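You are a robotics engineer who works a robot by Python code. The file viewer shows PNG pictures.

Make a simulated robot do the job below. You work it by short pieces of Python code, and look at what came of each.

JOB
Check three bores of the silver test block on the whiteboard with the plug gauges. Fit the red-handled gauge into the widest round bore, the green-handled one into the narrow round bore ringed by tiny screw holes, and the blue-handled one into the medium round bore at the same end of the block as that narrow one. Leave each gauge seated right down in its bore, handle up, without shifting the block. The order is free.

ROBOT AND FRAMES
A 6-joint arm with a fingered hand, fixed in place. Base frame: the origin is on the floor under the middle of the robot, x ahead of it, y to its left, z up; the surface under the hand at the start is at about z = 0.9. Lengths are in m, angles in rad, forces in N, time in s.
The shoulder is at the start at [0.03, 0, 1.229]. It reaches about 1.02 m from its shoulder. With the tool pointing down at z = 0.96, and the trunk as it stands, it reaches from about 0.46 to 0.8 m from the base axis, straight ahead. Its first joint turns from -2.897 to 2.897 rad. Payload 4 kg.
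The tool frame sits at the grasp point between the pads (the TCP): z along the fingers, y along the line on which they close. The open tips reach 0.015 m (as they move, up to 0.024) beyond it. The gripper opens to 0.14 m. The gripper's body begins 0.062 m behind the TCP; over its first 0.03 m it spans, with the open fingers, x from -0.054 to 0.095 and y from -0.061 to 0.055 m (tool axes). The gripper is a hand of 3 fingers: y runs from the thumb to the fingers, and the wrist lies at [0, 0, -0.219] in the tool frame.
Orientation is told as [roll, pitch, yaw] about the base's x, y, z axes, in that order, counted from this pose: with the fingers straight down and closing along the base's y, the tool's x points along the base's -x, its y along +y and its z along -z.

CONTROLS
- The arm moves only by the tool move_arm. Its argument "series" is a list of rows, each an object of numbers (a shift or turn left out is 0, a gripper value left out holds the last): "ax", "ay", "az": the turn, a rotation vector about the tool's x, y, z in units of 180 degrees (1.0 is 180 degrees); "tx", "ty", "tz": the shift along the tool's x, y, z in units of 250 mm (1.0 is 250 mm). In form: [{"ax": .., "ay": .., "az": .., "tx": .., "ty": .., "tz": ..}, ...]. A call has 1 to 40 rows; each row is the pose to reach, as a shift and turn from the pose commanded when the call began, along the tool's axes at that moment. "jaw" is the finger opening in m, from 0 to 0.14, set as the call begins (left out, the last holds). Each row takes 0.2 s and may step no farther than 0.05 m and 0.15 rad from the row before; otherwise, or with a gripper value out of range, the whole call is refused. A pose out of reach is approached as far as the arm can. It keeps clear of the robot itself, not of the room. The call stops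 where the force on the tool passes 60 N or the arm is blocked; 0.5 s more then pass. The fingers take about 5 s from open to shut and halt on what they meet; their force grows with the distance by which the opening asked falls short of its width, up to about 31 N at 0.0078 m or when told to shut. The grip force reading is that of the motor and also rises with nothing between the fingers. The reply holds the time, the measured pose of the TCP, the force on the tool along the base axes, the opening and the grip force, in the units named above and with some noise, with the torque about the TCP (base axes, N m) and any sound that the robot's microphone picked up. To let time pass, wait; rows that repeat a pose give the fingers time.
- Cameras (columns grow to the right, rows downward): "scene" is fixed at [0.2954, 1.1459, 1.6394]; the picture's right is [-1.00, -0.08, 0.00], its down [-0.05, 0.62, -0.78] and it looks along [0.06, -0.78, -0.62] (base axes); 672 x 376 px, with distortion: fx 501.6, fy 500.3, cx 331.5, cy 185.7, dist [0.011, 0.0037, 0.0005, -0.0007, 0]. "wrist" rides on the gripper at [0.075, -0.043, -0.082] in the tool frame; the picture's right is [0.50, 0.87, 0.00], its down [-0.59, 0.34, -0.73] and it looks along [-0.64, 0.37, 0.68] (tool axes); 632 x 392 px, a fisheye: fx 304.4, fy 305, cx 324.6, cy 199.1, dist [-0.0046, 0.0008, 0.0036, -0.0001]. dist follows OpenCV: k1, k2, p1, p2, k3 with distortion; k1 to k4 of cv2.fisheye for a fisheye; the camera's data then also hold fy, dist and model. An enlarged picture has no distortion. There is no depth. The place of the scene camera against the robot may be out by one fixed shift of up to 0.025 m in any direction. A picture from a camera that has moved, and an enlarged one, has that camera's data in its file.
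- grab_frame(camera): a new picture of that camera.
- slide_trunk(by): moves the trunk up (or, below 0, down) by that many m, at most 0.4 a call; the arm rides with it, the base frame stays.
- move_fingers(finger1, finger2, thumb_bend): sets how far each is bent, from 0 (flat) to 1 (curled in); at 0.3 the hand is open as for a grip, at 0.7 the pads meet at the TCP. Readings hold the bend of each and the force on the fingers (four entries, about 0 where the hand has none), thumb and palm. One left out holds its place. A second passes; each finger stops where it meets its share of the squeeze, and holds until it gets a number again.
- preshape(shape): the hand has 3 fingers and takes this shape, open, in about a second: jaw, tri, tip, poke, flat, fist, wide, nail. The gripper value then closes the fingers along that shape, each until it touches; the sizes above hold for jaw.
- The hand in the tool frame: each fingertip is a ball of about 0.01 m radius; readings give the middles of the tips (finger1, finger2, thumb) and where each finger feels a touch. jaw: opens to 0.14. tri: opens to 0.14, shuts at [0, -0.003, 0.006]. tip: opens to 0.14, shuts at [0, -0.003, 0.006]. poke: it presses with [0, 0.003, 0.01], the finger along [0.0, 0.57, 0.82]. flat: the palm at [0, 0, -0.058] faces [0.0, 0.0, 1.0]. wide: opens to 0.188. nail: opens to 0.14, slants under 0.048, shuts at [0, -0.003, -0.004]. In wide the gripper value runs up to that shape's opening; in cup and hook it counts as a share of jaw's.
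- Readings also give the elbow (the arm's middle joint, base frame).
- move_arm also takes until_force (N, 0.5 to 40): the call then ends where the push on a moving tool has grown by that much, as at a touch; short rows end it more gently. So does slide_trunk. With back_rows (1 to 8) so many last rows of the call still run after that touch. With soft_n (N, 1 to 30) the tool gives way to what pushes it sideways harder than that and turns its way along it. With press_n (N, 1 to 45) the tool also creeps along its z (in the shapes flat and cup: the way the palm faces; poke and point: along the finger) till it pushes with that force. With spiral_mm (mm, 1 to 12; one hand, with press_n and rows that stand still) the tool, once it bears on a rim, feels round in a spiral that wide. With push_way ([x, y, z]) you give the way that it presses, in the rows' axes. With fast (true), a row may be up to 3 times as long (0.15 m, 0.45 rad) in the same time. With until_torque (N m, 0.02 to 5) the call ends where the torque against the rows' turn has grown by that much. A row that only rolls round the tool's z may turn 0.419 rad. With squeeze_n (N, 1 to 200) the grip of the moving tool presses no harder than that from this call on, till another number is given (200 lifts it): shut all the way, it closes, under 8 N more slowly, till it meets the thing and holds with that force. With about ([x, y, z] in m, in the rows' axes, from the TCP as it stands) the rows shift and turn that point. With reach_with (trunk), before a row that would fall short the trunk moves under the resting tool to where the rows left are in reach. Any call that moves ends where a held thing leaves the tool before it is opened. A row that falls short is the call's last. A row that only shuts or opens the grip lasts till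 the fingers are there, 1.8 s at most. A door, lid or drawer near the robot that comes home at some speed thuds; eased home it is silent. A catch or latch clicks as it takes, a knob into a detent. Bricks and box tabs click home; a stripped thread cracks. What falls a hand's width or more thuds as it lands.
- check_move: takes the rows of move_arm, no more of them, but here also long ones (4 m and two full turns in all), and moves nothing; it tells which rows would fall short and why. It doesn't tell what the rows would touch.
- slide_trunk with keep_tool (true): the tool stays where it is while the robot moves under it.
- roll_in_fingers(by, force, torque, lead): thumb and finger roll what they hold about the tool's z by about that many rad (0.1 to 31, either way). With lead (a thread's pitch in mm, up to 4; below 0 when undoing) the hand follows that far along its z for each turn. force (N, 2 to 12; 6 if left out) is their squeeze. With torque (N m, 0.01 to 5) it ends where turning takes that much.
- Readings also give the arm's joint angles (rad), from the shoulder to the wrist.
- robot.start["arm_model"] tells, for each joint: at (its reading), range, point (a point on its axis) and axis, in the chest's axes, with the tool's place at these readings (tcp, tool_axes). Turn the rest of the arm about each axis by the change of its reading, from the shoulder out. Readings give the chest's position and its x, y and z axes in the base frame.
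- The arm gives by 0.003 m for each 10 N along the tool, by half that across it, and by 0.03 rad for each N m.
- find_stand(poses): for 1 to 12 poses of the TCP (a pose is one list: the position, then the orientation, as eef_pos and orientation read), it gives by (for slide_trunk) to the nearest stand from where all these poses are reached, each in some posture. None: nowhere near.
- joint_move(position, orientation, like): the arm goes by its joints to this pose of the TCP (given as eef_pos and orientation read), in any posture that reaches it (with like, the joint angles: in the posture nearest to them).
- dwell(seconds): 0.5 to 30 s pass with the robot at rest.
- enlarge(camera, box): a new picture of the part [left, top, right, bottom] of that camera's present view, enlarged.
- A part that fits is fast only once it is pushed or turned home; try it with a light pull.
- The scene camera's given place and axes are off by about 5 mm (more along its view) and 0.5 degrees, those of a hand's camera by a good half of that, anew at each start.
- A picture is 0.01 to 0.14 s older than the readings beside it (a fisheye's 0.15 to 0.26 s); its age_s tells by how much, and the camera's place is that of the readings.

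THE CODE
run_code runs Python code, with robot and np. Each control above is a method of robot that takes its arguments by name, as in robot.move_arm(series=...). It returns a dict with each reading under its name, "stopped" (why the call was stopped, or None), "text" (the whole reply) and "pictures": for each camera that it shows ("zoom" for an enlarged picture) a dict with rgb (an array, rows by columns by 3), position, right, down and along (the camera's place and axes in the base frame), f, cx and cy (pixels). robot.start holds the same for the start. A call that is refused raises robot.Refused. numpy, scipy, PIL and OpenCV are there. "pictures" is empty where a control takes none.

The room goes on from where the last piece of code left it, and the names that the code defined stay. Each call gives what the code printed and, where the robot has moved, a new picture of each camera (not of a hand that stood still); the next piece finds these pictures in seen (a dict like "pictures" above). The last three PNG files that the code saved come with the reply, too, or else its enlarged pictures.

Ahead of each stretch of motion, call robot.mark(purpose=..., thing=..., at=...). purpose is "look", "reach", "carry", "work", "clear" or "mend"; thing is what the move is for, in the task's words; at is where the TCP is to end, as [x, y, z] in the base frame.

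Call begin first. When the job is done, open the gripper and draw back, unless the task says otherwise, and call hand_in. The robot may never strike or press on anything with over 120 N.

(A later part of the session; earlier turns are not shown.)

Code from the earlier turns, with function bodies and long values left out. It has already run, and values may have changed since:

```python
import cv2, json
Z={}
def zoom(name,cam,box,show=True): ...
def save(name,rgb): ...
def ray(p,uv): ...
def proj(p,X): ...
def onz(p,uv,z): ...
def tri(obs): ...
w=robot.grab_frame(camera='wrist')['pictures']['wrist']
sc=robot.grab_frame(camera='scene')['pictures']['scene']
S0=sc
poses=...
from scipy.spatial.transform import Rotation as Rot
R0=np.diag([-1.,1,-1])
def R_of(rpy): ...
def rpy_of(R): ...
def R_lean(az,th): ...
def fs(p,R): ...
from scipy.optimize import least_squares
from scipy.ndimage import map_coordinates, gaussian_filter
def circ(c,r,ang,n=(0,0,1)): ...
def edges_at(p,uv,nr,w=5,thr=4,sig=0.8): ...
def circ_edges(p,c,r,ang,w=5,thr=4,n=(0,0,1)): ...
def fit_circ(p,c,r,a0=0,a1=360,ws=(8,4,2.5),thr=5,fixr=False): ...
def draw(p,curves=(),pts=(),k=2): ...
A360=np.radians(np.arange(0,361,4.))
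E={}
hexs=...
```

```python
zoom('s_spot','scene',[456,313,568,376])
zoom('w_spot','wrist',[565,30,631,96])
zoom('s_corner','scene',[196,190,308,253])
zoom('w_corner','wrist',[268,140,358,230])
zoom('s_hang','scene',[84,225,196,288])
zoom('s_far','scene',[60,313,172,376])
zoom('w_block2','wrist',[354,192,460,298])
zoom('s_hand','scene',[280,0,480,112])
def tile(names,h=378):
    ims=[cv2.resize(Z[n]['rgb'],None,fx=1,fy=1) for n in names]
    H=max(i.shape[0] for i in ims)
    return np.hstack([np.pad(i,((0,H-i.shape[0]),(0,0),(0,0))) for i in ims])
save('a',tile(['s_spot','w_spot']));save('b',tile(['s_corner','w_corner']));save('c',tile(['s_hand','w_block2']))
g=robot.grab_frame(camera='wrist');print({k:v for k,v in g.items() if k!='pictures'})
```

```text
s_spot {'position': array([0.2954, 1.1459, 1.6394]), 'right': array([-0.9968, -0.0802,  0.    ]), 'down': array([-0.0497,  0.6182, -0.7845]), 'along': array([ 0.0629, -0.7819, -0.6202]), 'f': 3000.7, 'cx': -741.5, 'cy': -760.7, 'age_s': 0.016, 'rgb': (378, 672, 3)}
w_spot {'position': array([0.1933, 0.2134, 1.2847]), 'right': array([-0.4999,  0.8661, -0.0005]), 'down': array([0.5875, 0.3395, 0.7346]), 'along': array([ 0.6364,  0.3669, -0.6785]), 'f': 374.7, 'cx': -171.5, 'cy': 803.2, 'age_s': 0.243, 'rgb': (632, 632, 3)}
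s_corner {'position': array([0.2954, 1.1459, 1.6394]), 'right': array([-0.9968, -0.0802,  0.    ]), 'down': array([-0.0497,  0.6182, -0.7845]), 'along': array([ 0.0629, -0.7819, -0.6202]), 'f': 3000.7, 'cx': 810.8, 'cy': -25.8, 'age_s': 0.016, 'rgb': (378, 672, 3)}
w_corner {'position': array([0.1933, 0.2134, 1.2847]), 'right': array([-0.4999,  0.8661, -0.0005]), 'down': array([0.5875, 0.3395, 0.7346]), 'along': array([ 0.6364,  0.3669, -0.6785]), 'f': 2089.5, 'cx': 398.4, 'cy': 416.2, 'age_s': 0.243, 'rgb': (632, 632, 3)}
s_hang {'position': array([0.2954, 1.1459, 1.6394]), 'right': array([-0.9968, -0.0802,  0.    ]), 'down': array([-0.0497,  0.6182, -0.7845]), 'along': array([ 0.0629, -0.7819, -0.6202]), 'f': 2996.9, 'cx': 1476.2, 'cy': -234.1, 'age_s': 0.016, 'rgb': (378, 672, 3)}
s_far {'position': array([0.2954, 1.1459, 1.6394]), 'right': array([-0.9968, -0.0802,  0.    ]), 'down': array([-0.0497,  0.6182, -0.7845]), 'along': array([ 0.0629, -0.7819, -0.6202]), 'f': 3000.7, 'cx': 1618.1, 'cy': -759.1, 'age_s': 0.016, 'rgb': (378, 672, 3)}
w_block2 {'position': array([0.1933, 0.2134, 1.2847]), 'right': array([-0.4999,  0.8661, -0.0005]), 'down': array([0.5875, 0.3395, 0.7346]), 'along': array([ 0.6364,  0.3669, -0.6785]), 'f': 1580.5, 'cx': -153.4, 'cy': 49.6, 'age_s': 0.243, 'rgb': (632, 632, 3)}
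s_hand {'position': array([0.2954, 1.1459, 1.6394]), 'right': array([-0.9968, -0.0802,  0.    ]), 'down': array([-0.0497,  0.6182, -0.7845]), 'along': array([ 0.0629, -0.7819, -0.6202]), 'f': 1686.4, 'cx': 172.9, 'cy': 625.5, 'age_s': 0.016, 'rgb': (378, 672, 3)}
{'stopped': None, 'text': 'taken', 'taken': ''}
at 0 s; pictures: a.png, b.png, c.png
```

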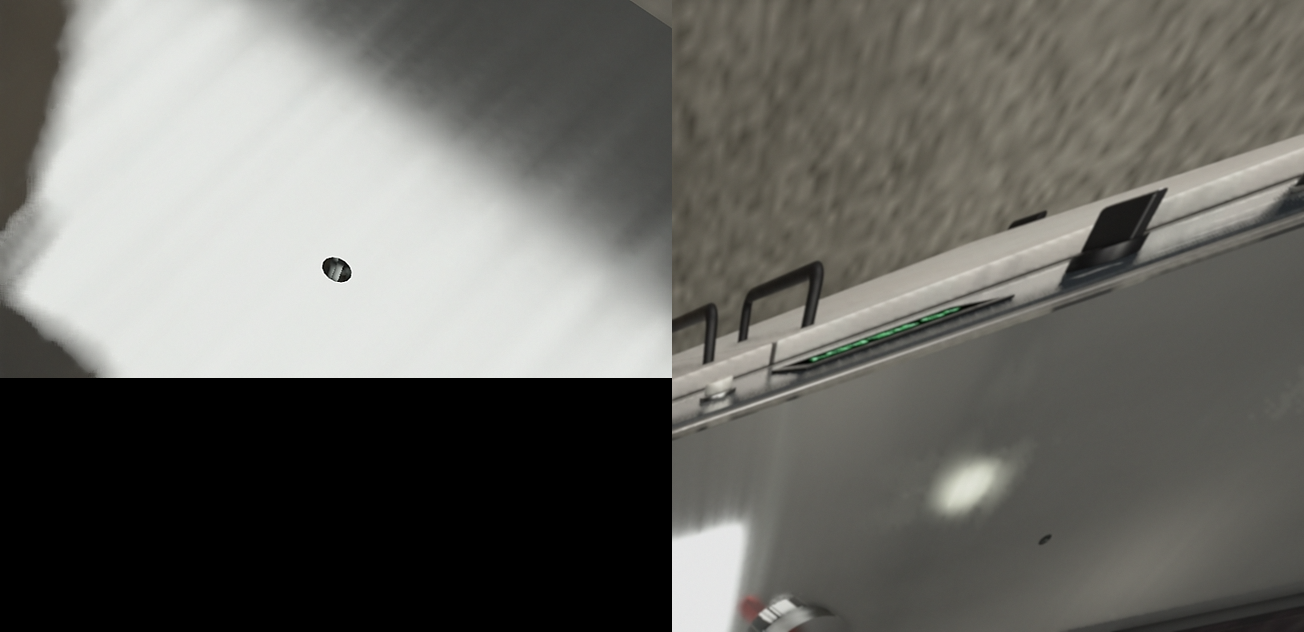

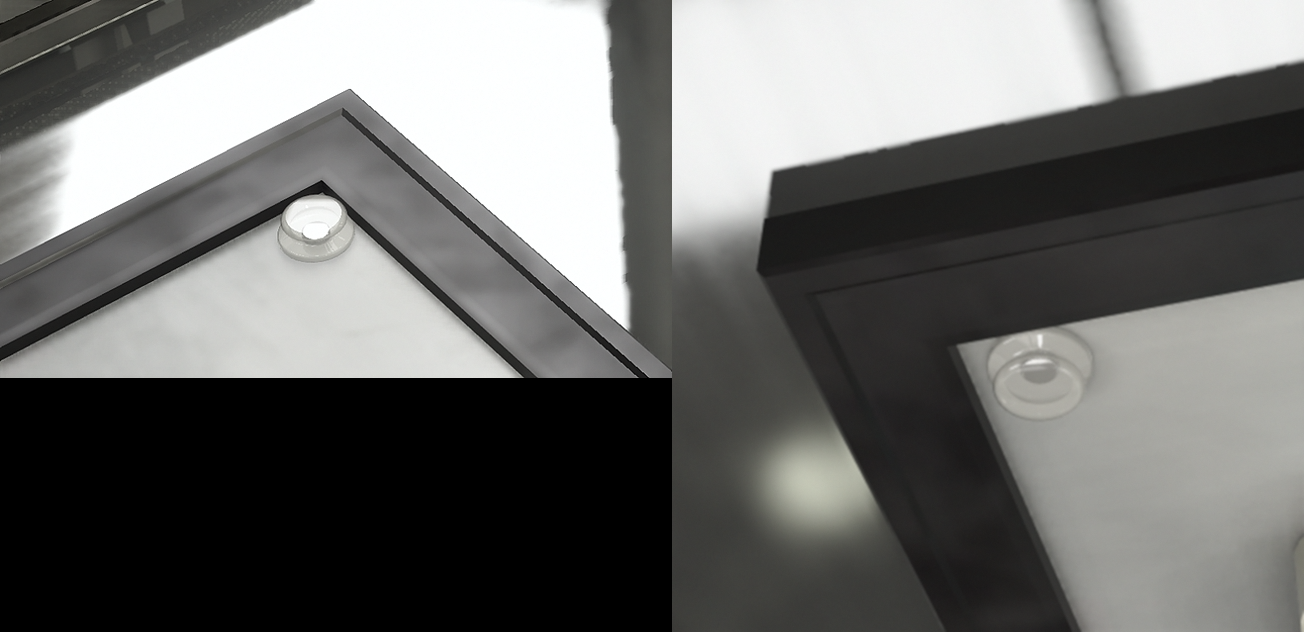

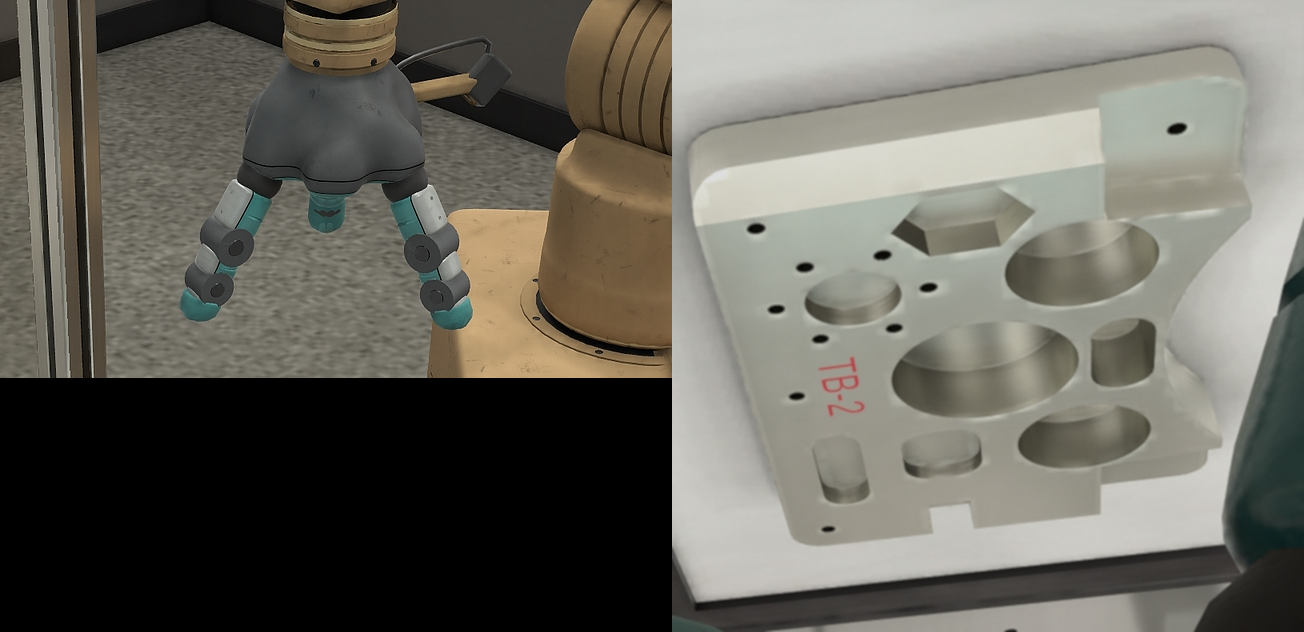

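```python
from scipy.spatial.transform import Slerp
last=dict(robot.start)
LOG=[]
def pose(r=None):
    r=r or last
    return np.array(r['eef_pos']),R_of(r['orientation'])
def rows_of(poses,base=None):
    p0,Ra=base or pose();out=[]
    for p,R in poses:
        t=Ra.T@(np.array(p)-p0)/0.25;a=Rot.from_matrix(Ra.T@R).as_rotvec()/np.pi
        out.append(dict(tx=float(t[0]),ty=float(t[1]),tz=float(t[2]),ax=float(a[0]),ay=float(a[1]),az=float(a[2])))
    return out
def ease(n):
    t=np.arange(1,n+1)/n
    return 0.25*t+0.75*(0.5-0.5*np.cos(np.pi*t))
def bez(P,s):
    P=[np.array(q,float) for q in P]
    while len(P)>1: P=[a+(b-a)*s for a,b in zip(P[:-1],P[1:])]
    return P[0]
def path(ctrl,R1,n,base=None,rs=lambda s:s):
    p0,Ra=base or pose();sl=Slerp([0,1],Rot.from_matrix([Ra,R1]))
    return [(bez([p0]+list(ctrl),s),sl(min(1,max(0,rs(s)))).as_matrix()) for s in ease(n)]
def steps(ps,base=None):
    ps=[base or pose()]+list(ps)
    return max(np.linalg.norm(a[0]-b[0]) for a,b in zip(ps,ps[1:])),max(Rot.from_matrix(a[1].T@b[1]).magnitude() for a,b in zip(ps,ps[1:]))
def rec(r):
    global last
    last=r;LOG.append(r);print(r['text']);return r
def go(ps,base=None,**kw): return rec(robot.move_arm(series=rows_of(ps,base),**kw))
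Rr=R_lean(70.9,38)
off=np.array([0,-0.0137,0.008])
pg=np.array([0.195,0.555,0.970])-Rr@off
pp=pg-0.07*Rr[:,2]
p0,_=pose()
ps=path([p0+[-0.03,0.08,-0.01],pp-0.06*Rr[:,2]],Rr,21)
print(pg,pp,steps(ps))
Rw=R_lean(50,38);pw=np.array([0.587,0.657,0.985])-Rw@off
print(robot.check_move(series=rows_of(ps+[(pg,Rr),(pg+[0,0,0.03],Rr),(pg+[0.01,0.01,0.07],Rr),(pw+[0,0,0.06],Rw),(pw,Rw),(pw+[0.01,0.01,0],Rw)]))['text'])
for n,p,azs in [('blue',(0.245,0.349,0.99),(1.7,61.7,121.7)),('green',(0.352,0.279,0.99),(-33.1,26.9,86.9))]:
    for az in azs: print(n,az,[(th,fs(p,R_lean(az,th))) for th in (10,13,15,20,25,30)])
```

```text
[0.2063 0.5459 0.9763] [0.1922 0.5051 1.0315] (np.float64(0.018870492966412574), 0.13458763793063605)
would fall short: row 19, 20, 21, 22, 23, 24, 25, 26, 27 (row 19: the arm would meet the robot's body; short by 0.009 m and 0.052 rad; another posture of the arm reaches the last pose; with reach_with the robot looks for a place from which the rows are in reach)
fingertips at the last pose, as now bent (base frame): [[0.672, 0.674, 1.03], [0.601, 0.589, 0.944], [0.544, 0.708, 0.987]]
blue 1.7 [(10, 0.0), (13, 0.0), (15, 0.0), (20, -0.1), (25, -0.1), (30, -0.1)]
blue 61.7 [(10, -0.1), (13, -0.1), (15, -0.1), (20, -0.1), (25, -0.1), (30, -0.1)]
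blue 121.7 [(10, 0.0), (13, 0.0), (15, 0.0), (20, -0.1), (25, -0.1), (30, -0.1)]
green -33.1 [(10, 0.0), (13, 0.0), (15, 0.0), (20, 0.0), (25, 0.0), (30, 0.0)]
green 26.9 [(10, 0.0), (13, 0.0), (15, -0.1), (20, -0.1), (25, -0.1), (30, -0.1)]
green 86.9 [(10, 0.0), (13, 0.0), (15, 0.0), (20, -0.1), (25, -0.1), (30, -0.1)]
at 0 s; pictures: scene, wrist
```

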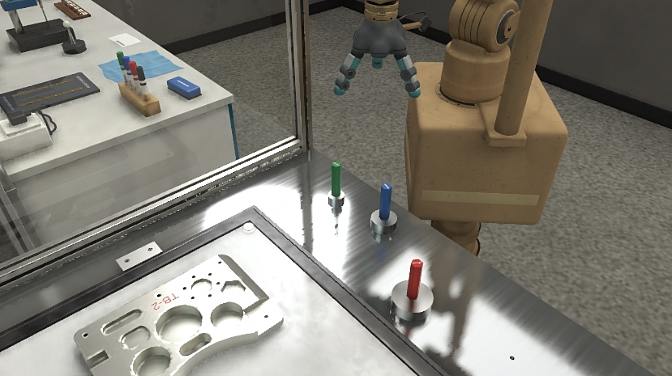

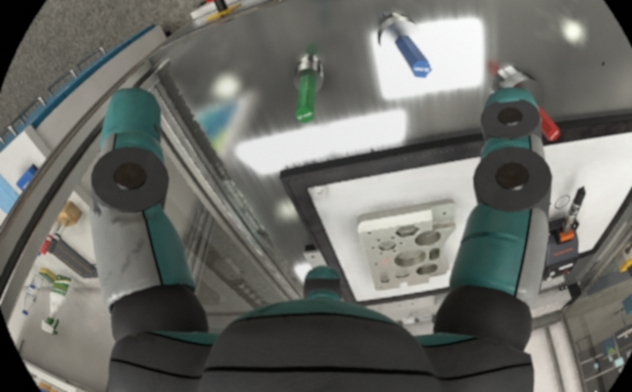

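```python
up=np.array([0,0,0.2])
ps=path([pp+up],Rr,20)
print(steps(ps))
seq=[(pg,Rr),(pg+[0,0,0.03],Rr),(pg+[0.01,0.01,0.07],Rr),(pw+[0,0,0.06],Rw),(pw,Rw),(pw+[0.012,0.012,0],Rw),(pw-0.1*Rw[:,2],Rw)]
for p,az,q,az2 in [((0.245,0.349,0.97),61.7,(0.512,0.635,0.985),53),((0.352,0.279,0.97),26.9,(0.572,0.577,0.993),47)]:
    Ra=R_lean(az,30);Rb=R_lean(az2,30);a=np.array(p)-Ra@off;b=np.array(q)-Rb@off
    seq+=[(a+[0,0,0.1],Ra),(a-0.06*Ra[:,2],Ra),(a,Ra),(a+[0,0,0.07],Ra),(b+[0,0,0.05],Rb),(b,Rb),(b-0.1*Rb[:,2],Rb)]
print(robot.check_move(series=rows_of(ps[1::2]+[(p+up,R) for p,R in seq]))['text'])
print([onz(S0,uv,1.06) for uv in [(416,63),(408,137),(566,140)]])
```

```text
(np.float64(0.018579053829933186), 0.1409465960427596)
would fall short: row 14, 15, 16, 17, 18 (row 14: the arm would meet the robot's body; short by 0.297 m and 0.279 rad; another posture of the arm reaches the last pose; with reach_with the robot looks for a place from which the rows are in reach)
fingertips at the last pose, as now bent (base frame): [[0.617, 0.547, 1.317], [0.534, 0.459, 1.247], [0.488, 0.585, 1.282]]
[array([ 0.1697, -0.1367,  1.06  ]), array([0.2056, 0.2357, 1.06  ]), array([-0.1256,  0.2208,  1.06  ])]
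at 0 s; pictures: scene, wrist
```

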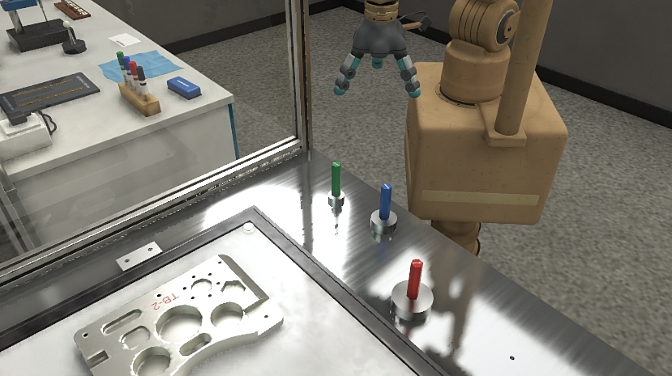

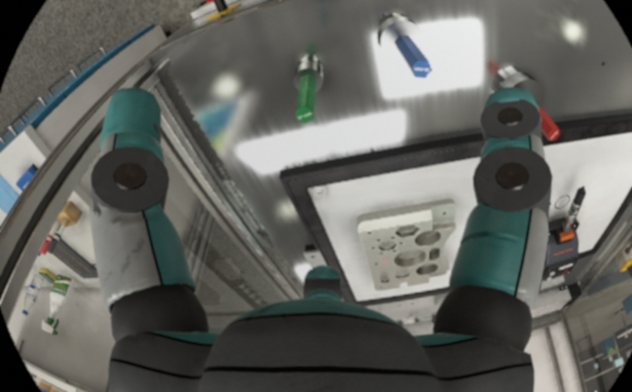

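```python
L1=np.hypot(0.0385,0.362);L2=np.hypot(0.3899,0.1698)
def ik(p,R,zs=1.2289):
    wv=np.array(p)-0.219*R[:,2]-[0.031,-0.0007,zs]
    az=np.arctan2(wv[1],wv[0]);r=np.hypot(*wv[:2]);d=np.hypot(r,wv[2])
    b=np.arccos(np.clip((d*d-L1*L1-L2*L2)/(2*L1*L2),-1,1))
    q2=np.arctan2(r,wv[2])-np.arctan2(L2*np.sin(b),L1+L2*np.cos(b))
    q4=b+0.0131;ph=q2+q4-1.99491
    o=np.array([np.cos(az),np.sin(az),0]);l=np.array([-np.sin(az),np.cos(az),0]);u=np.array([0,0,1.])
    f=o*np.cos(ph)-u*np.sin(ph);dn=-o*np.sin(ph)-u*np.cos(ph)
    z=R[:,2];q6=np.arccos(z@f);q5=np.arctan2(z@l,z@dn)
    return np.array([-az,q2,q4,q5,q6,d,r,wv[2]])
print(ik(*pose()))
for p,R in seq: print(p,ik(p+up,R))
a=(pg+[0.01,0.01,0.07]+up,Rr)
tr=path([pw+[0,0,0.06]+up],Rw,14,base=a)
print(robot.check_move(series=rows_of(ps[1::2]+[a]+tr+[(pw+up,Rw)]))['text'])
```

```text
[-0.8248 -0.1032  2.102  -0.0001  1.5656  0.4001  0.3517  0.1907]
[0.2063 0.5459 0.9763] [-1.2674  0.2335  1.9336 -0.0275  0.7358  0.4553  0.4392  0.12  ]
[0.2063 0.5459 1.0063] [-1.2674  0.1881  1.9059 -0.0255  0.8089  0.4641  0.4392  0.15  ]
[0.2163 0.5559 1.0463] [-1.2529  0.1697  1.8225 -0.0121  0.9104  0.4901  0.4518  0.19  ]
[0.5943 0.6444 1.0513] [-0.8493  0.9527  0.6688  0.015   1.2812  0.7475  0.7217  0.195 ]
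[0.5943 0.6444 0.9913] [-0.8493  0.978   0.7675  0.0157  1.1572  0.7342  0.7217  0.135 ]
[0.6063 0.6564 0.9913] [-0.8478  1.0503  0.6422  0.0163  1.2102  0.7508  0.7386  0.135 ]
[0.5548 0.5973 1.0701] [-0.8471  0.7169  1.0101  0.017   1.1757  0.6939  0.6601  0.2138]
[0.2552 0.339  1.0769] [-0.9547 -0.3161  2.1575  0.0653  1.2046  0.3812  0.2981  0.2377]
[0.2409 0.3126 1.0289] [-0.941  -0.3633  2.3093  0.076   1.1013  0.3286  0.2683  0.1896]
[0.2552 0.339  0.9769] [-0.9547 -0.1813  2.3099  0.0768  0.9181  0.3283  0.2981  0.1377]
[0.2552 0.339  1.0469] [-0.9547 -0.2867  2.2098  0.0677  1.1232  0.3633  0.2981  0.2077]
[0.5205 0.6236 1.0419] [-0.9027  0.8017  0.9012  0.0115  1.3393  0.7132  0.6838  0.2027]
[0.5205 0.6236 0.9919] [-0.9027  0.8307  0.9732  0.0118  1.2384  0.7007  0.6838  0.1527]
[0.4904 0.5836 1.0785] [-0.9009  0.6228  1.0942  0.0124  1.3253  0.6775  0.6338  0.2393]
[0.3546 0.265  1.0769] [-0.7631 -0.2704  2.1236 -0.1552  1.2117  0.3928  0.3127  0.2377]
[0.3279 0.2514 1.0289] [-0.7937 -0.3101  2.2722 -0.1788  1.1093  0.3416  0.2841  0.1896]
[0.3546 0.265  0.9769] [-0.7631 -0.1362  2.272  -0.1811  0.9329  0.3417  0.3127  0.1377]
[0.3546 0.265  1.0469] [-0.7631 -0.2407  2.1747 -0.1606  1.1319  0.3754  0.3127  0.2077]
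[0.5793 0.5647 1.0499] [-0.7976  0.7785  0.9196  0.0116  1.3441  0.7101  0.6781  0.2107]
[0.5793 0.5647 0.9999] [-0.7976  0.8064  0.9937  0.012   1.2421  0.6969  0.6781  0.1607]
[0.5452 0.5282 1.0865] [-0.7958  0.602   1.1062  0.0126  1.334   0.6751  0.6282  0.2473]
would fall short: row 16, 17, 18, 19, 20, 21, 22, 23, 24, 25, 26 (row 16: the arm would meet the robot's body; short by 0.026 m and 0.017 rad; another posture of the arm reaches the last pose; with reach_with the robot looks for a place from which the rows are in reach)
fingertips at the last pose, as now bent (base frame): [[0.662, 0.664, 1.23], [0.591, 0.579, 1.144], [0.535, 0.699, 1.187]]
at 0 s; pictures: scene, wrist
```

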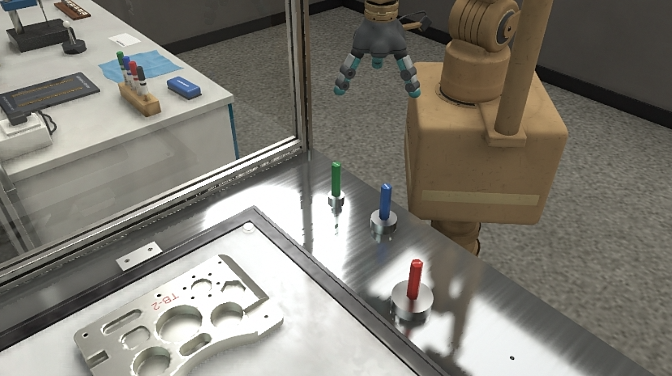

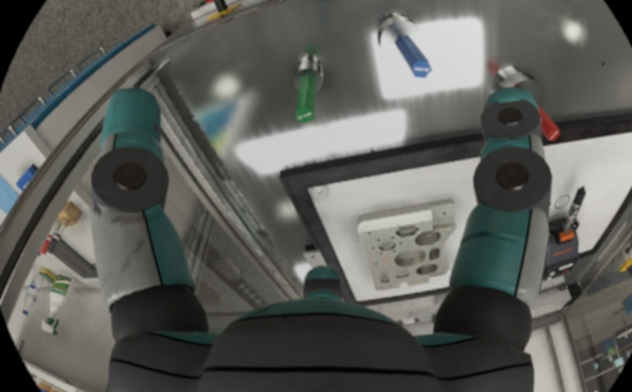

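```python
print(onz(S0,(508,128),1.06))
a=(pg+[0,0,0.06]+up,Rr)
for c1 in ([0.40,0.47,1.05],[0.36,0.49,1.05],[0.33,0.51,1.05]):
    tr=path([np.array(c1)+up,pw+[0,0,0.05]+up],Rw,14,base=a)
    print(c1,robot.check_move(series=rows_of(ps[1::2]+[(pg+up,Rr),a]+tr+[(pw+up,Rw)]))['text'].split('\n')[0])
o=np.array([np.cos(1.24),np.sin(1.24),0])
print(robot.check_move(series=rows_of(ps[1::2]+[(pg+up+o*0.005*i,Rr) for i in range(1,12)]))['text'].split('\n')[0])
print(robot.check_move(series=rows_of(ps[1::2]+[(pg+up-Rr[:,1]*0.005*i,Rr) for i in range(1,12)]))['text'].split('\n')[0])
print(robot.check_move(series=rows_of(ps[1::2]+[(pg+up-[0,0,0.005*i],Rr) for i in range(1,12)]))['text'].split('\n')[0])
```

```text
[-0.0132  0.1818  1.06  ]
[0.4, 0.47, 1.05] every row is in reach
[0.36, 0.49, 1.05] every row is in reach
[0.33, 0.51, 1.05] every row is in reach
would fall short: row 16, 17, 18, 19, 20, 21 (row 16: the arm would meet the robot's body; short by 0.007 m and 0.0 rad; the last pose is in reach with the trunk moved by -0.05 m; with reach_with the robot looks for a place from which the rows are in reach)
would fall short: row 13, 14, 15, 16, 17, 18, 19, 20, 21 (row 13: the arm would meet the robot's body; short by 0.003 m and 0.0 rad; the last pose is in reach with the trunk moved by 0.15 m; with reach_with the robot looks for a place from which the rows are in reach)
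would fall short: row 16, 17, 18, 19, 20, 21 (row 16: the arm would meet the robot's body; short by 0.006 m and 0.0 rad; the last pose is in reach with the trunk moved by -0.05 m; with reach_with the robot looks for a place from which the rows are in reach)
at 0 s; pictures: scene, wrist
```

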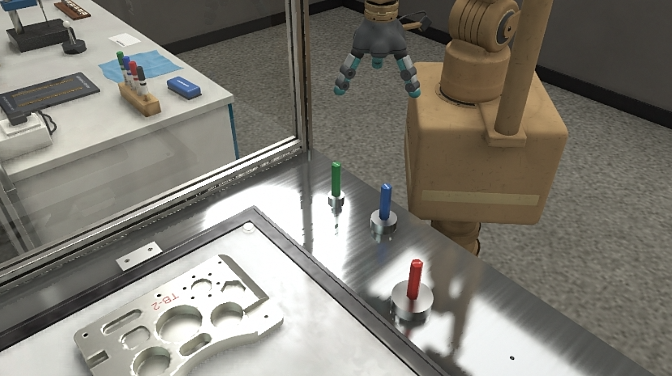

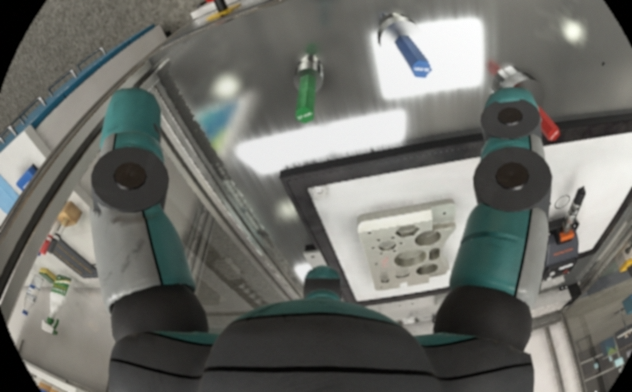

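```python
zoom('t1','scene',[380,150,600,274]);zoom('t2','wrist',[150,0,350,60]);zoom('t3','wrist',[330,0,560,40])
```

```text
t1 {'position': array([0.2954, 1.1459, 1.6394]), 'right': array([-0.9968, -0.0802,  0.    ]), 'down': array([-0.0497,  0.6182, -0.7845]), 'along': array([ 0.0629, -0.7819, -0.6202]), 'f': 1524.8, 'cx': -144.9, 'cy': 108.6, 'age_s': 0.016, 'rgb': (378, 672, 3)}
t2 {'position': array([0.1933, 0.2134, 1.2847]), 'right': array([-0.4999,  0.8661, -0.0005]), 'down': array([0.5875, 0.3395, 0.7346]), 'along': array([ 0.6364,  0.3669, -0.6785]), 'f': 717.3, 'cx': 561.3, 'cy': 811.9, 'age_s': 0.243, 'rgb': (632, 632, 3)}
t3 {'position': array([0.1933, 0.2134, 1.2847]), 'right': array([-0.4999,  0.8661, -0.0005]), 'down': array([0.5875, 0.3395, 0.7346]), 'along': array([ 0.6364,  0.3669, -0.6785]), 'f': 525.5, 'cx': -10.5, 'cy': 738.1, 'age_s': 0.243, 'rgb': (632, 632, 3)}
at 0 s; pictures: 155_zoom.png, 156_zoom.png, 157_zoom.png
```

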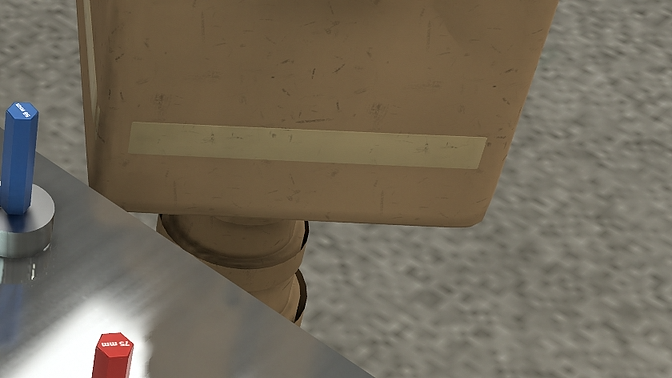

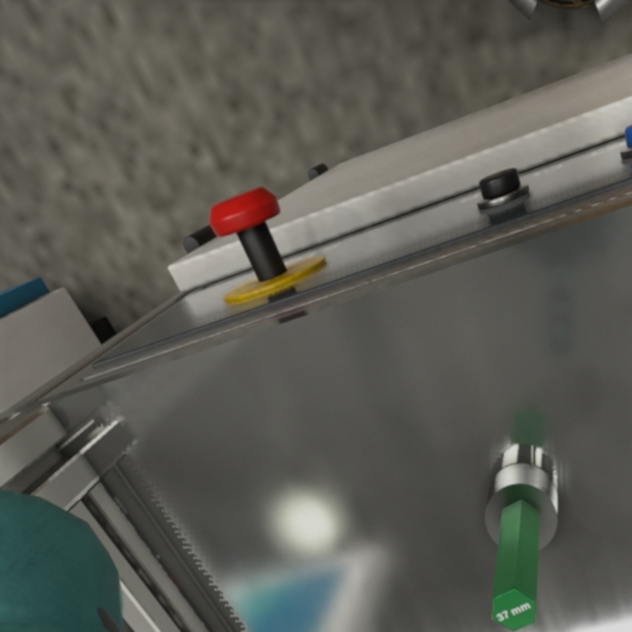

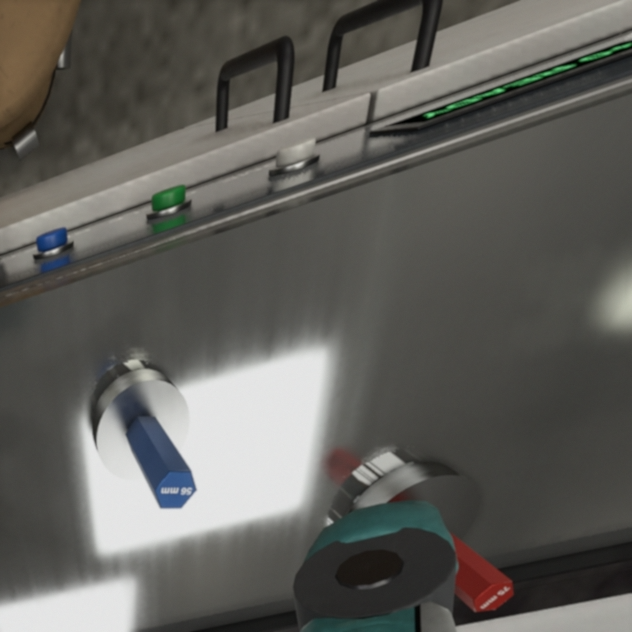

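```python
W_START=dict(robot.start)
robot.mark(purpose='reach',thing='red-handled gauge',at=[float(v) for v in pg])
r=go(ps,jaw=0.058)
print(pp+up,rpy_of(Rr))
```

```text
clock: 4.5
eef_pos: [0.1918, 0.5047, 1.233]
orientation: [0.0, 0.663, -1.905]
force: [0.1, -0.7, -0.4]
wrist_torque: [-0.03, -0.01, 0.01]
width: 0.0585
grasp_force: 0.0
shape: jaw
bend: [0.54, 0.54, 0.53]
finger forces: [0.0, 0.1, 0.1, 0.0, 0.0, 0.0]
fingertips: [[0.0343, 0.0198, 0.0052], [-0.0346, 0.0197, 0.0046], [-0.0003, -0.039, 0.0053]]
joint angles: [-1.269, 0.047, 0.0, 2.164, -0.024, 0.906, 1.611]
elbow: [0.0352, 0.02, 1.5924]
joints allow a turn about the tool's z of: [1.396, -4.538]
trunk travel left (down, up): [-0.228, 0.362]
chest position: [0.0011, -0.0006, 1.2287]
chest axes: [[1.0, 0.0, -0.0001], [0.0, 1.0, -0.0002], [0.0001, 0.0002, 1.0]]
[0.1922 0.5051 1.2315] [ 0.      0.6632 -1.9042]
at 4 s; pictures: scene, wrist
```

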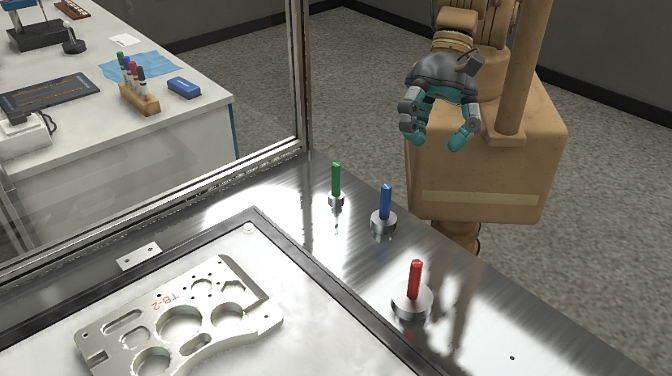

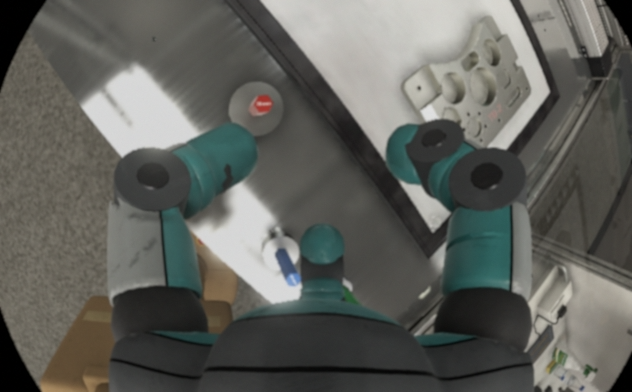

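```python
def zoom(name,cam,box):
    p=robot.enlarge(camera=cam,box=[int(b) for b in box])['pictures']['zoom']
    p['state']=len(LOG);Z[name]=p;return p
for p in Z.values(): p['state']=0
def fish(p,X):
    d=np.array(X)-p['position'];v=np.array([d@p['right'],d@p['down'],d@p['along']])
    if p['model']=='fisheye':
        rr=np.hypot(v[0],v[1]);th=np.arctan2(rr,v[2]);k=p['dist'];td=th*(1+k[0]*th**2+k[1]*th**4+k[2]*th**6+k[3]*th**8)
        return np.array([p['cx']+p['f']*td*v[0]/rr,p['cy']+p['fy']*td*v[1]/rr])
    return np.array([p['cx']+p['f']*v[0]/v[2],p['cy']+p['fy']*v[1]/v[2]])
zoom('w1_red','wrist',[222,74,292,144]);zoom('w1_block','wrist',[405,30,530,140]);zoom('w1_blue','wrist',[248,224,318,294]);zoom('w1_spot','wrist',[121,6,187,72]);zoom('w1_corner','wrist',[397,200,467,270]);zoom('s1_hand','scene',[345,45,545,157])
save('a',tile(['w1_red','w1_block']));save('b',tile(['w1_blue','w1_spot']));save('c',tile(['s1_hand','w1_corner']))
def mount(p,r):
    t,R=pose(r);return R.T@(p['position']-t),R.T@np.stack([p['right'],p['down'],p['along']],1)
print(*mount(Z['w1_red'],last));print(*mount(Z['w_red'],W_START));print(Z['w1_red']['position'],seen['wrist']['position'])
```

```text
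[ 0.0749 -0.0438 -0.0814] [[ 0.4997 -0.5889 -0.6352]
 [ 0.8662  0.3385  0.3676]
 [-0.0014 -0.7339  0.6792]]
[ 0.0765 -0.0443 -0.0842] [[ 0.4999 -0.5882 -0.6357]
 [ 0.8661  0.3402  0.3662]
 [ 0.0009 -0.7337  0.6795]]
[0.1533 0.5275 1.3433] [0.1533 0.5275 1.3433]
at 4 s; pictures: a.png, b.png, c.png
```

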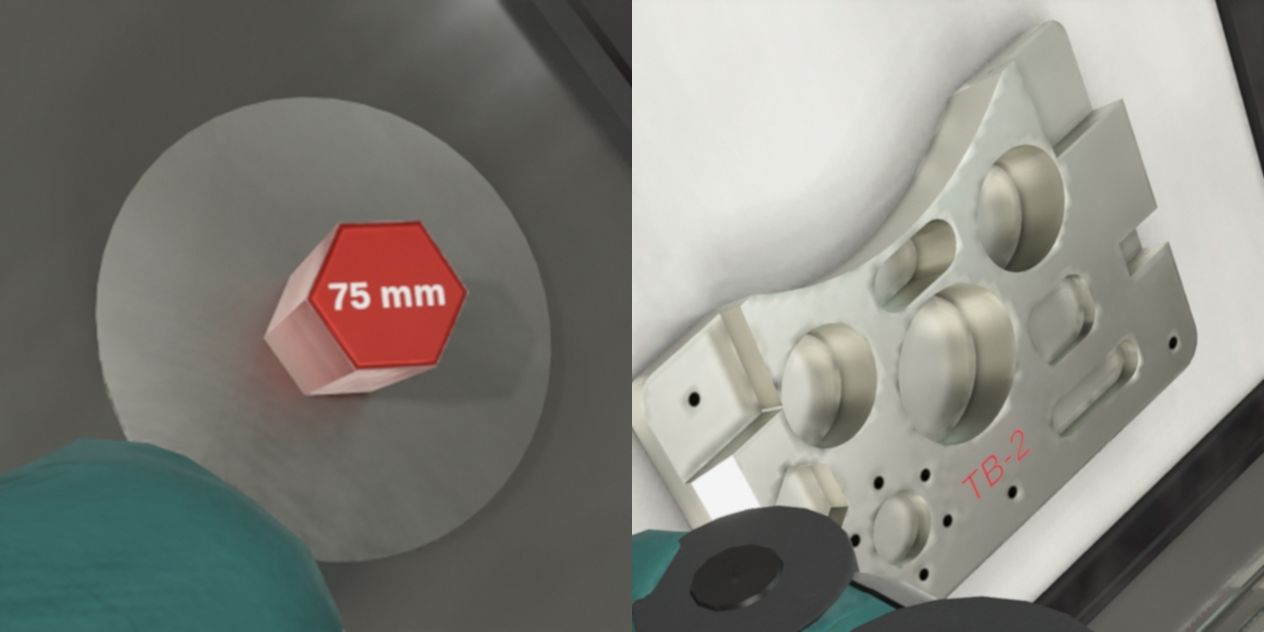

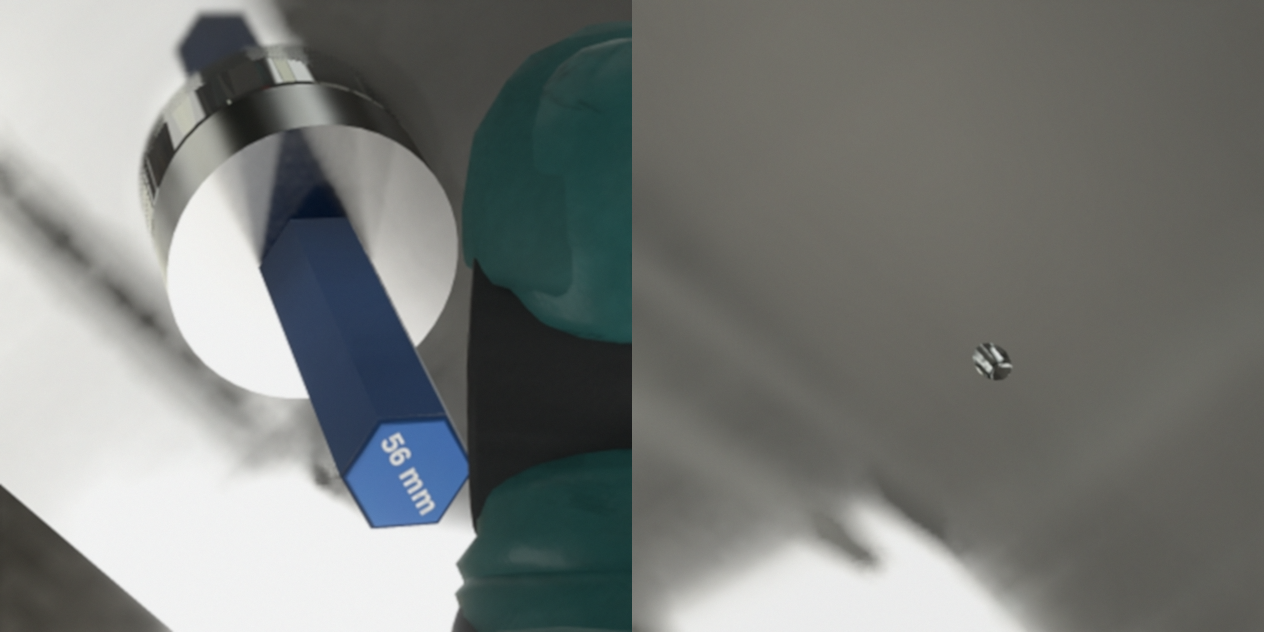

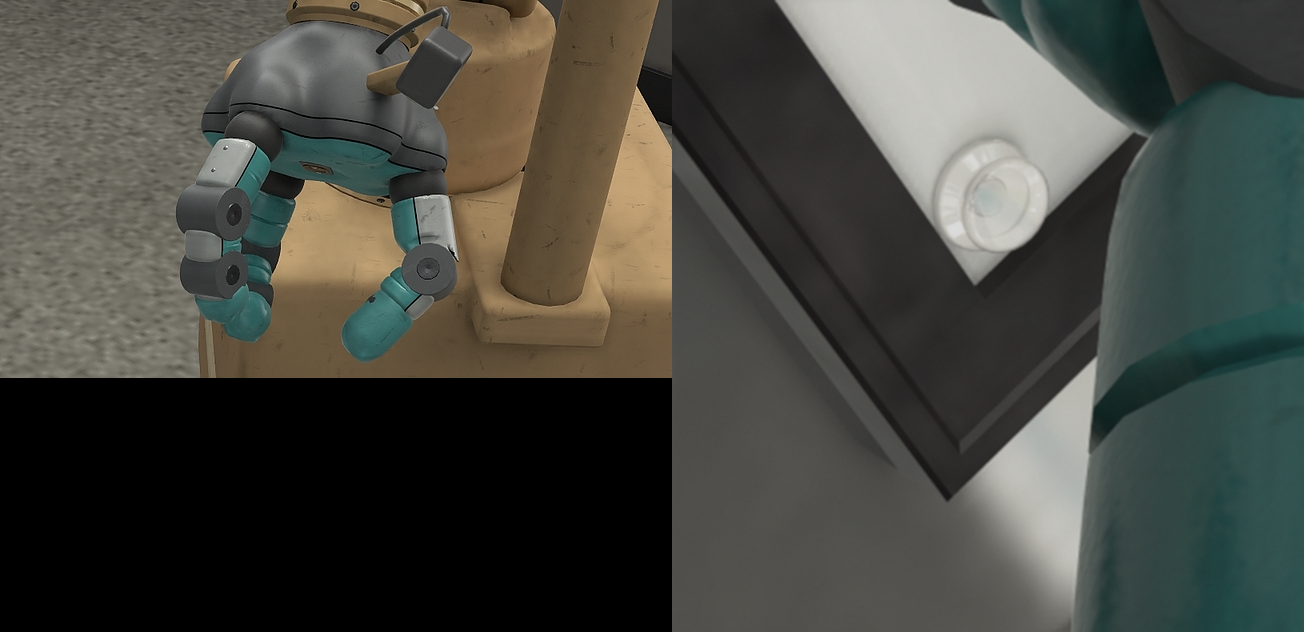

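```python
def blob(p,uv,R=14):
    g=p['rgb'].astype(float).mean(2);x,y=int(round(uv[0])),int(round(uv[1]))
    sub=g[y-R:y+R+1,x-R:x+R+1];bg=np.median(np.r_[sub[0],sub[-1],sub[:,0],sub[:,-1]]);lo=np.percentile(sub,2)
    wt=np.clip(((bg-sub)/(bg-lo)-0.3)/0.3,0,1);yy,xx=np.mgrid[-R:R+1,-R:R+1]
    return np.array([x+(wt*xx).sum()/wt.sum(),y+(wt*yy).sum()/wt.sum()])
def hexv(c,r,az): return circ(c,r,az+np.radians(np.arange(0,361,60.)))
def fit_hex(p,c,az,r=0.011,ws=(6,3,2)):
    c=np.array(c,float);az=np.radians(az)
    for w in ws:
        V=proj(p,hexv(c,r,az));P=[];K=[]
        for k in range(6):
            t=np.linspace(0.15,0.85,14)[:,None];uv=V[k]+(V[k+1]-V[k])*t;d=V[k+1]-V[k];d/=np.linalg.norm(d)
            for q in edges_at(p,uv,[np.array([d[1],-d[0]])]*14,w,2): P.append(onz(p,q,c[2])[:2]);K.append(k)
        P=np.array(P);K=np.array(K)
        def f(x):
            a=x[3]+np.radians(30+60*K);return ((P[:,0]-x[0])*np.cos(a)+(P[:,1]-x[1])*np.sin(a)-x[2]*0.866)*1000
        s_=least_squares(f,[c[0],c[1],r,az],loss='soft_l1',f_scale=0.2,x_scale=[1e-3,1e-3,1e-3,0.1]);c[:2]=s_.x[:2];r,az=s_.x[2:]
    return c,r,np.degrees(az)
OBS=[]
def addb(n,d,R=14):
    for k,uv in d.items(): OBS.append((n,k,blob(Z[n],uv,R),0.5))
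def addc(n,k,uv,z,r,**kw):
    c,r,m,e=fit_circ(Z[n],onz(Z[n],uv,z),r,**kw);OBS.append((n,k,proj(Z[n],c),0.5));E[n,k]=e;print(n,k,c,round(2*r,5),round(m,3),len(e))
def addh(n,k,uv,az,z=1.011):
    c,r,az=fit_hex(Z[n],onz(Z[n],uv,z),az);OBS.append((n,k,proj(Z[n],c),1.0));print(n,k,c,round(r,5),round(az,1))
addb('s_narrow',dict(h1=(441,63),h3=(79,259),r1=(382,133),r2=(286,148),r3=(231,217),r4=(280,274),r5=(381,261),r6=(432,187)),18)
addb('s_med',dict(h2=(528,201)),18)
addb('s_far',dict(h4=proj(Z['s_far'],onz(Z['s_block'],(85,266.5),0.945))),20)
addb('w_block2',dict(h1=(84,229),h2=(505,128),h3=(125,396),h4=(156,529),r1=(133,267),r2=(104,309),r3=(148,339),r4=(222,328),r5=(257,287),r6=(211,255)))
addb('w1_block',dict(h2=(62,399),h3=(380,492),h4=(541,343),r2=(292,574),r3=(315,521),r4=(293,475),r5=(247,483)),11)
OBS+=[('s_spot','spot',np.array([336.5,269.5]),1.),('w1_spot','spot',np.array([360,361.]),1.5),('w_spot','spot',blob(Z['w_spot'],(373,539),10),0.7)]
OBS+=[('s_corner','corner',np.array([349.5,89]),1.5),('w_corner','corner',np.array([85,272.]),3),('w1_corner','corner',np.array([276,501.]),2)]
addc('s_red','red_d',(322,225),0.926,0.0372);addc('s_blue','blue_d',(336,238),0.926,0.028);addc('s_green','green_d',(336.5,237),0.926,0.0185)
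addc('w_blue','blue_d',(274,335),0.926,0.028);addc('w_green','green_d',(313,312),0.926,0.0185)
addc('w1_red','red_d',(323,330),0.926,0.0372,ws=(14,6,3),thr=2);addc('w1_blue','blue_d',(312,262),0.926,0.028,ws=(10,5,3))
addc('s_wide','wide',(331,197),0.945,0.037);addc('s_med','med',(293,193),0.945,0.0276);addc('s_narrow','narrow',(331,205),0.945,0.0182)
addc('w_block2','wide',(313,371),0.945,0.037);addc('w_block2','med',(410,264),0.945,0.0276);addc('w_block2','narrow',(181,298),0.945,0.0182)
addc('w1_block','wide',(327,362),0.945,0.037);addc('w1_block','med',(196,385),0.945,0.0276)
addh('s_red','red_t',(346,57),11);addh('s_blue','blue_t',(350.5,50),2);addh('s_green','green_t',(337,54),27)
addh('w_red','red_t',(387,486),11);addh('w_blue','blue_t',(361.5,495),2);addh('w_green','green_t',(294.5,538),27)
addh('w1_red','red_t',(388,295),11);addh('w1_blue','blue_t',(408,473),2)
def is_scene(p): return abs(p['position'][1]-1.1459)<1e-4
def corr(p,cs,cm,cv_=None):
    q=dict(p);A=np.stack([p['right'],p['down'],p['along']],1);U,_,Vt=np.linalg.svd(A);A=U@Vt
    c=cs if is_scene(p) else cm
    pos=p['position']+A@c[:3];A=A@Rot.from_rotvec(c[3:6]).as_matrix()
    if cv_ is not None and not is_scene(p): pos=pos+cv_[:3];A=Rot.from_rotvec(cv_[3:]).as_matrix()@A
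    q.update(position=pos,right=A[:,0],down=A[:,1],along=A[:,2],f=p['f']*(1+c[6]));return q
def BA(sv=(0.0006,0.001),sf=0.003,verbose=True):
    global CS,CM,CV,PT
    names=sorted({o[1] for o in OBS});views=sorted({Z[o[0]]['state'] for o in OBS if not is_scene(Z[o[0]])})
    X0=[tri([(Z[o[0]],o[2]) for o in OBS if o[1]==k])[0] for k in names]
    def un(x):
        return x[:7],x[7:14],{v:x[14+6*i:20+6*i] for i,v in enumerate(views)},dict(zip(names,x[14+6*len(views):].reshape(-1,3)))
    def f(x):
        cs,cm,cv_,P=un(x);cam={n:corr(Z[n],cs,cm,cv_.get(Z[n]['state'])) for n in {o[0] for o in OBS}}
        r=[(proj(cam[n],P[k])-uv)/s for n,k,uv,s in OBS]
        r+=[cs[:3]/0.012,cs[3:6]/0.008,[cs[6]/sf],cm[:3]/0.003,cm[3:6]/0.005,[cm[6]/sf]]
        for v in cv_.values(): r+=[v[:3]/sv[0],v[3:]/sv[1]]
        for grp in (['h1','h3','h4','r1','r2','r3','r4','r5','r6','wide','med','narrow'],['red_d','blue_d','green_d'],['red_t','blue_t','green_t']):
            z=np.array([P[k][2] for k in grp]);r.append((z-z.mean())/0.0002)
        for k in ('red','blue','green'): r.append((P[k+'_t']-P[k+'_d'])[:2]/0.0001)
        return np.concatenate(r)
    s_=least_squares(f,np.r_[np.zeros(14+6*len(views)),np.ravel(X0)],loss='soft_l1',f_scale=1.5,x_scale=1e-3,max_nfev=25)
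    CS,CM,CV,PT=un(s_.x);sd=un(np.sqrt(np.diag(np.linalg.inv(s_.jac.T@s_.jac))))
    print('cost',s_.cost,'\nCS',CS,sd[0],'\nCM',CM,sd[1]);[print(v,c) for v,c in CV.items()]
    if verbose:
        for k in names:
            if k[0] not in 'hr' or k[:3]=='red': print(k,PT[k],sd[3][k])
        e=s_.fun[:2*len(OBS)].reshape(-1,2);print([(o[0],o[1],q.round(1)) for o,q in zip(OBS,e) if abs(q).max()>2])
def cam(n): return corr(Z[n],CS,CM,CV.get(Z[n]['state']))
BA()
```

```text
s_red red_d [0.1979 0.5525 0.926 ] 0.0744 0.061 154
s_blue blue_d [0.2481 0.3461 0.926 ] 0.05543 0.056 145
s_green green_d [0.355  0.2775 0.926 ] 0.0366 0.054 138
w_blue blue_d [0.242  0.3502 0.926 ] 0.05591 0.035 128
w_green green_d [0.3494 0.2793 0.926 ] 0.03693 0.023 107
w1_red red_d [0.1892 0.5605 0.926 ] 0.07463 0.024 148
w1_blue blue_d [0.237  0.3528 0.926 ] 0.05544 0.032 154
s_wide wide [0.5878 0.6562 0.945 ] 0.07408 0.07 157
s_med med [0.5131 0.6349 0.945 ] 0.05526 0.055 150
s_narrow narrow [0.5734 0.5768 0.945 ] 0.03637 0.06 159
w_block2 wide [0.5842 0.657  0.945 ] 0.07396 0.1 160
w_block2 med [0.5092 0.6365 0.945 ] 0.05529 0.078 171
w_block2 narrow [0.5695 0.5775 0.945 ] 0.03642 0.046 134
w1_block wide [0.5798 0.6589 0.945 ] 0.07395 0.194 117
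w1_block med [0.5047 0.6384 0.945 ] 0.05532 0.132 134
s_red red_t [0.1983 0.5525 1.011 ] 0.0104 10.2
s_blue blue_t [0.2483 0.3467 1.011 ] 0.01023 0.3
s_green green_t [0.3552 0.2784 1.011 ] 0.01002 26.7
w_red red_t [0.1932 0.5589 1.011 ] 0.01082 10.3
w_blue blue_t [0.242  0.3503 1.011 ] 0.01065 1.8
w_green green_t [0.3494 0.2795 1.011 ] 0.01048 25.7
w1_red red_t [0.1893 0.5597 1.011 ] 0.01069 9.2
w1_blue blue_t [0.2368 0.3523 1.011 ] 0.01024 -0.3
cost 13.513423158426313 
CS [ 0.006   0.0058 -0.0019  0.0058  0.0023  0.0067 -0.0005] [0.003  0.0039 0.0088 0.0011 0.0028 0.0019 0.0028] 
CM [ 0.0024 -0.0003 -0.0003 -0.0035  0.0021 -0.0018 -0.0009] [0.0013 0.0021 0.0028 0.0016 0.0016 0.0026 0.0018]
0 [ 0.0001  0.0001 -0.0003  0.0003  0.0016 -0.0019]
1 [-0.     -0.0001  0.0004 -0.0029 -0.0002  0.0019]
blue_d [0.2401 0.3513 0.9303] [0.0012 0.001  0.0055]
blue_t [0.2401 0.3512 1.0143] [0.0012 0.001  0.0047]
corner [0.5237 0.3218 0.9242] [0.0032 0.0013 0.0056]
green_d [0.3463 0.2813 0.9304] [0.0015 0.0014 0.0055]
green_t [0.3463 0.2813 1.0142] [0.0015 0.0014 0.0047]
med [0.5057 0.6368 0.9484] [0.0029 0.0031 0.0053]
narrow [0.5657 0.5781 0.9484] [0.0035 0.0026 0.0053]
red_d [0.1917 0.5581 0.9304] [0.0015 0.0022 0.0055]
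red_t [0.1917 0.558  1.0142] [0.0015 0.0022 0.0047]
spot [0.0321 0.6557 0.9056] [0.003  0.0034 0.0057]
wide [0.5804 0.6574 0.9484] [0.0037 0.0034 0.0053]
[]
at 4 s; pictures: none, as the robot has not moved
```

```python
r=rec(robot.slide_trunk(by=-0.2))
w=robot.grab_frame(camera='wrist')['pictures']['wrist']
print(w['position'],{k:fish(w,v).round() for k,v in PT.items()})
```

```text
clock: 7.4
eef_pos: [0.1928, 0.5063, 1.0329]
orientation: [0.0, 0.663, -1.903]
force: [-0.6, 0.8, -0.6]
wrist_torque: [-0.01, 0.02, 0.0]
width: 0.0585
grasp_force: 0.1
shape: jaw
bend: [0.54, 0.54, 0.53]
finger forces: [0.0, 0.0, 0.0, 0.0, 0.0, 0.0]
fingertips: [[0.0343, 0.0198, 0.0052], [-0.0346, 0.0197, 0.0046], [-0.0003, -0.039, 0.0053]]
joint angles: [-1.269, 0.045, 0.0, 2.162, -0.023, 0.906, 1.609]
elbow: [0.0338, 0.0173, 1.3925]
trunk travel left (down, up): [-0.028, 0.562]
chest position: [0.0003, -0.0002, 1.029]
chest axes: [[1.0, 0.0, -0.0001], [0.0, 1.0, -0.0003], [0.0001, 0.0003, 1.0]]
[0.1533 0.5276 1.1434] {'blue_d': array([325., 339.]), 'blue_t': array([362., 404.]), 'corner': array([508., 312.]), 'green_d': array([406., 370.]), 'green_t': array([446., 418.]), 'h1': array([565., 180.]), 'h2': array([522.,  79.]), 'h3': array([594., 128.]), 'h4': array([612.,  89.]), 'med': array([559.,  83.]), 'narrow': array([576., 138.]), 'r1': array([571., 158.]), 'r2': array([579., 155.]), 'r3': array([583., 136.]), 'r4': array([579., 119.]), 'r5': array([571., 120.]), 'r6': array([567., 141.]), 'red_d': array([287.,  92.]), 'red_t': array([323.,  70.]), 'spot': array([108., -21.]), 'wide': array([582.,  84.])}
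at 7 s; pictures: scene, wrist
```

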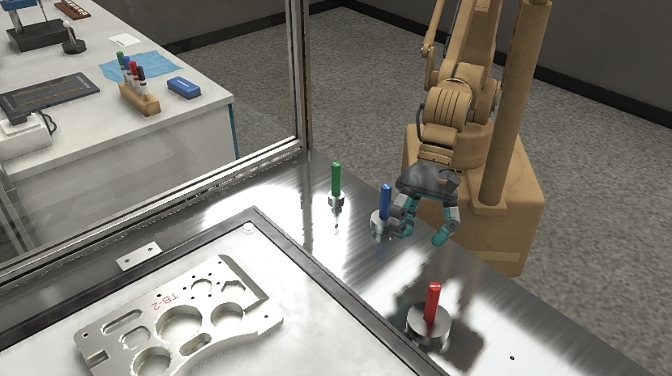

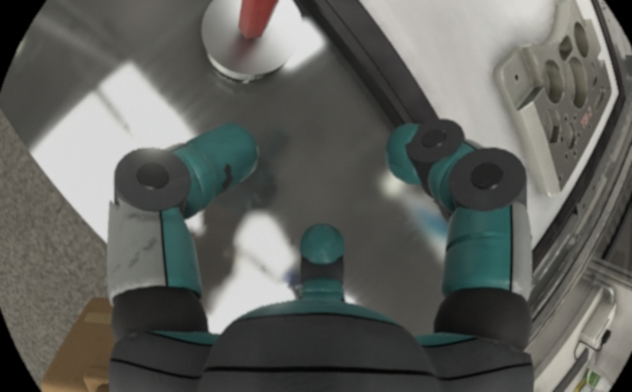

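```python
zoom('s2_red','scene',[360,275,500,354]);zoom('w2_red','wrist',[195,0,305,100]);zoom('w2_block','wrist',[500,30,620,170]);zoom('s2_g','scene',[270,150,490,330]);zoom('s2_narrow','scene',[146,252,258,315]);zoom('s2_green','scene',[280,155,392,218])
save('a',tile(['s2_red','w2_red']));save('b',tile(['s2_g','w2_block']));save('c',tile(['s2_narrow','s2_green']))
print(blob(Z['s2_narrow'],(441,63),18)-blob(Z['s_narrow'],(441,63),18))
```

```text
[ 0.0002 -0.001 ]
at 7 s; pictures: a.png, b.png, c.png
```

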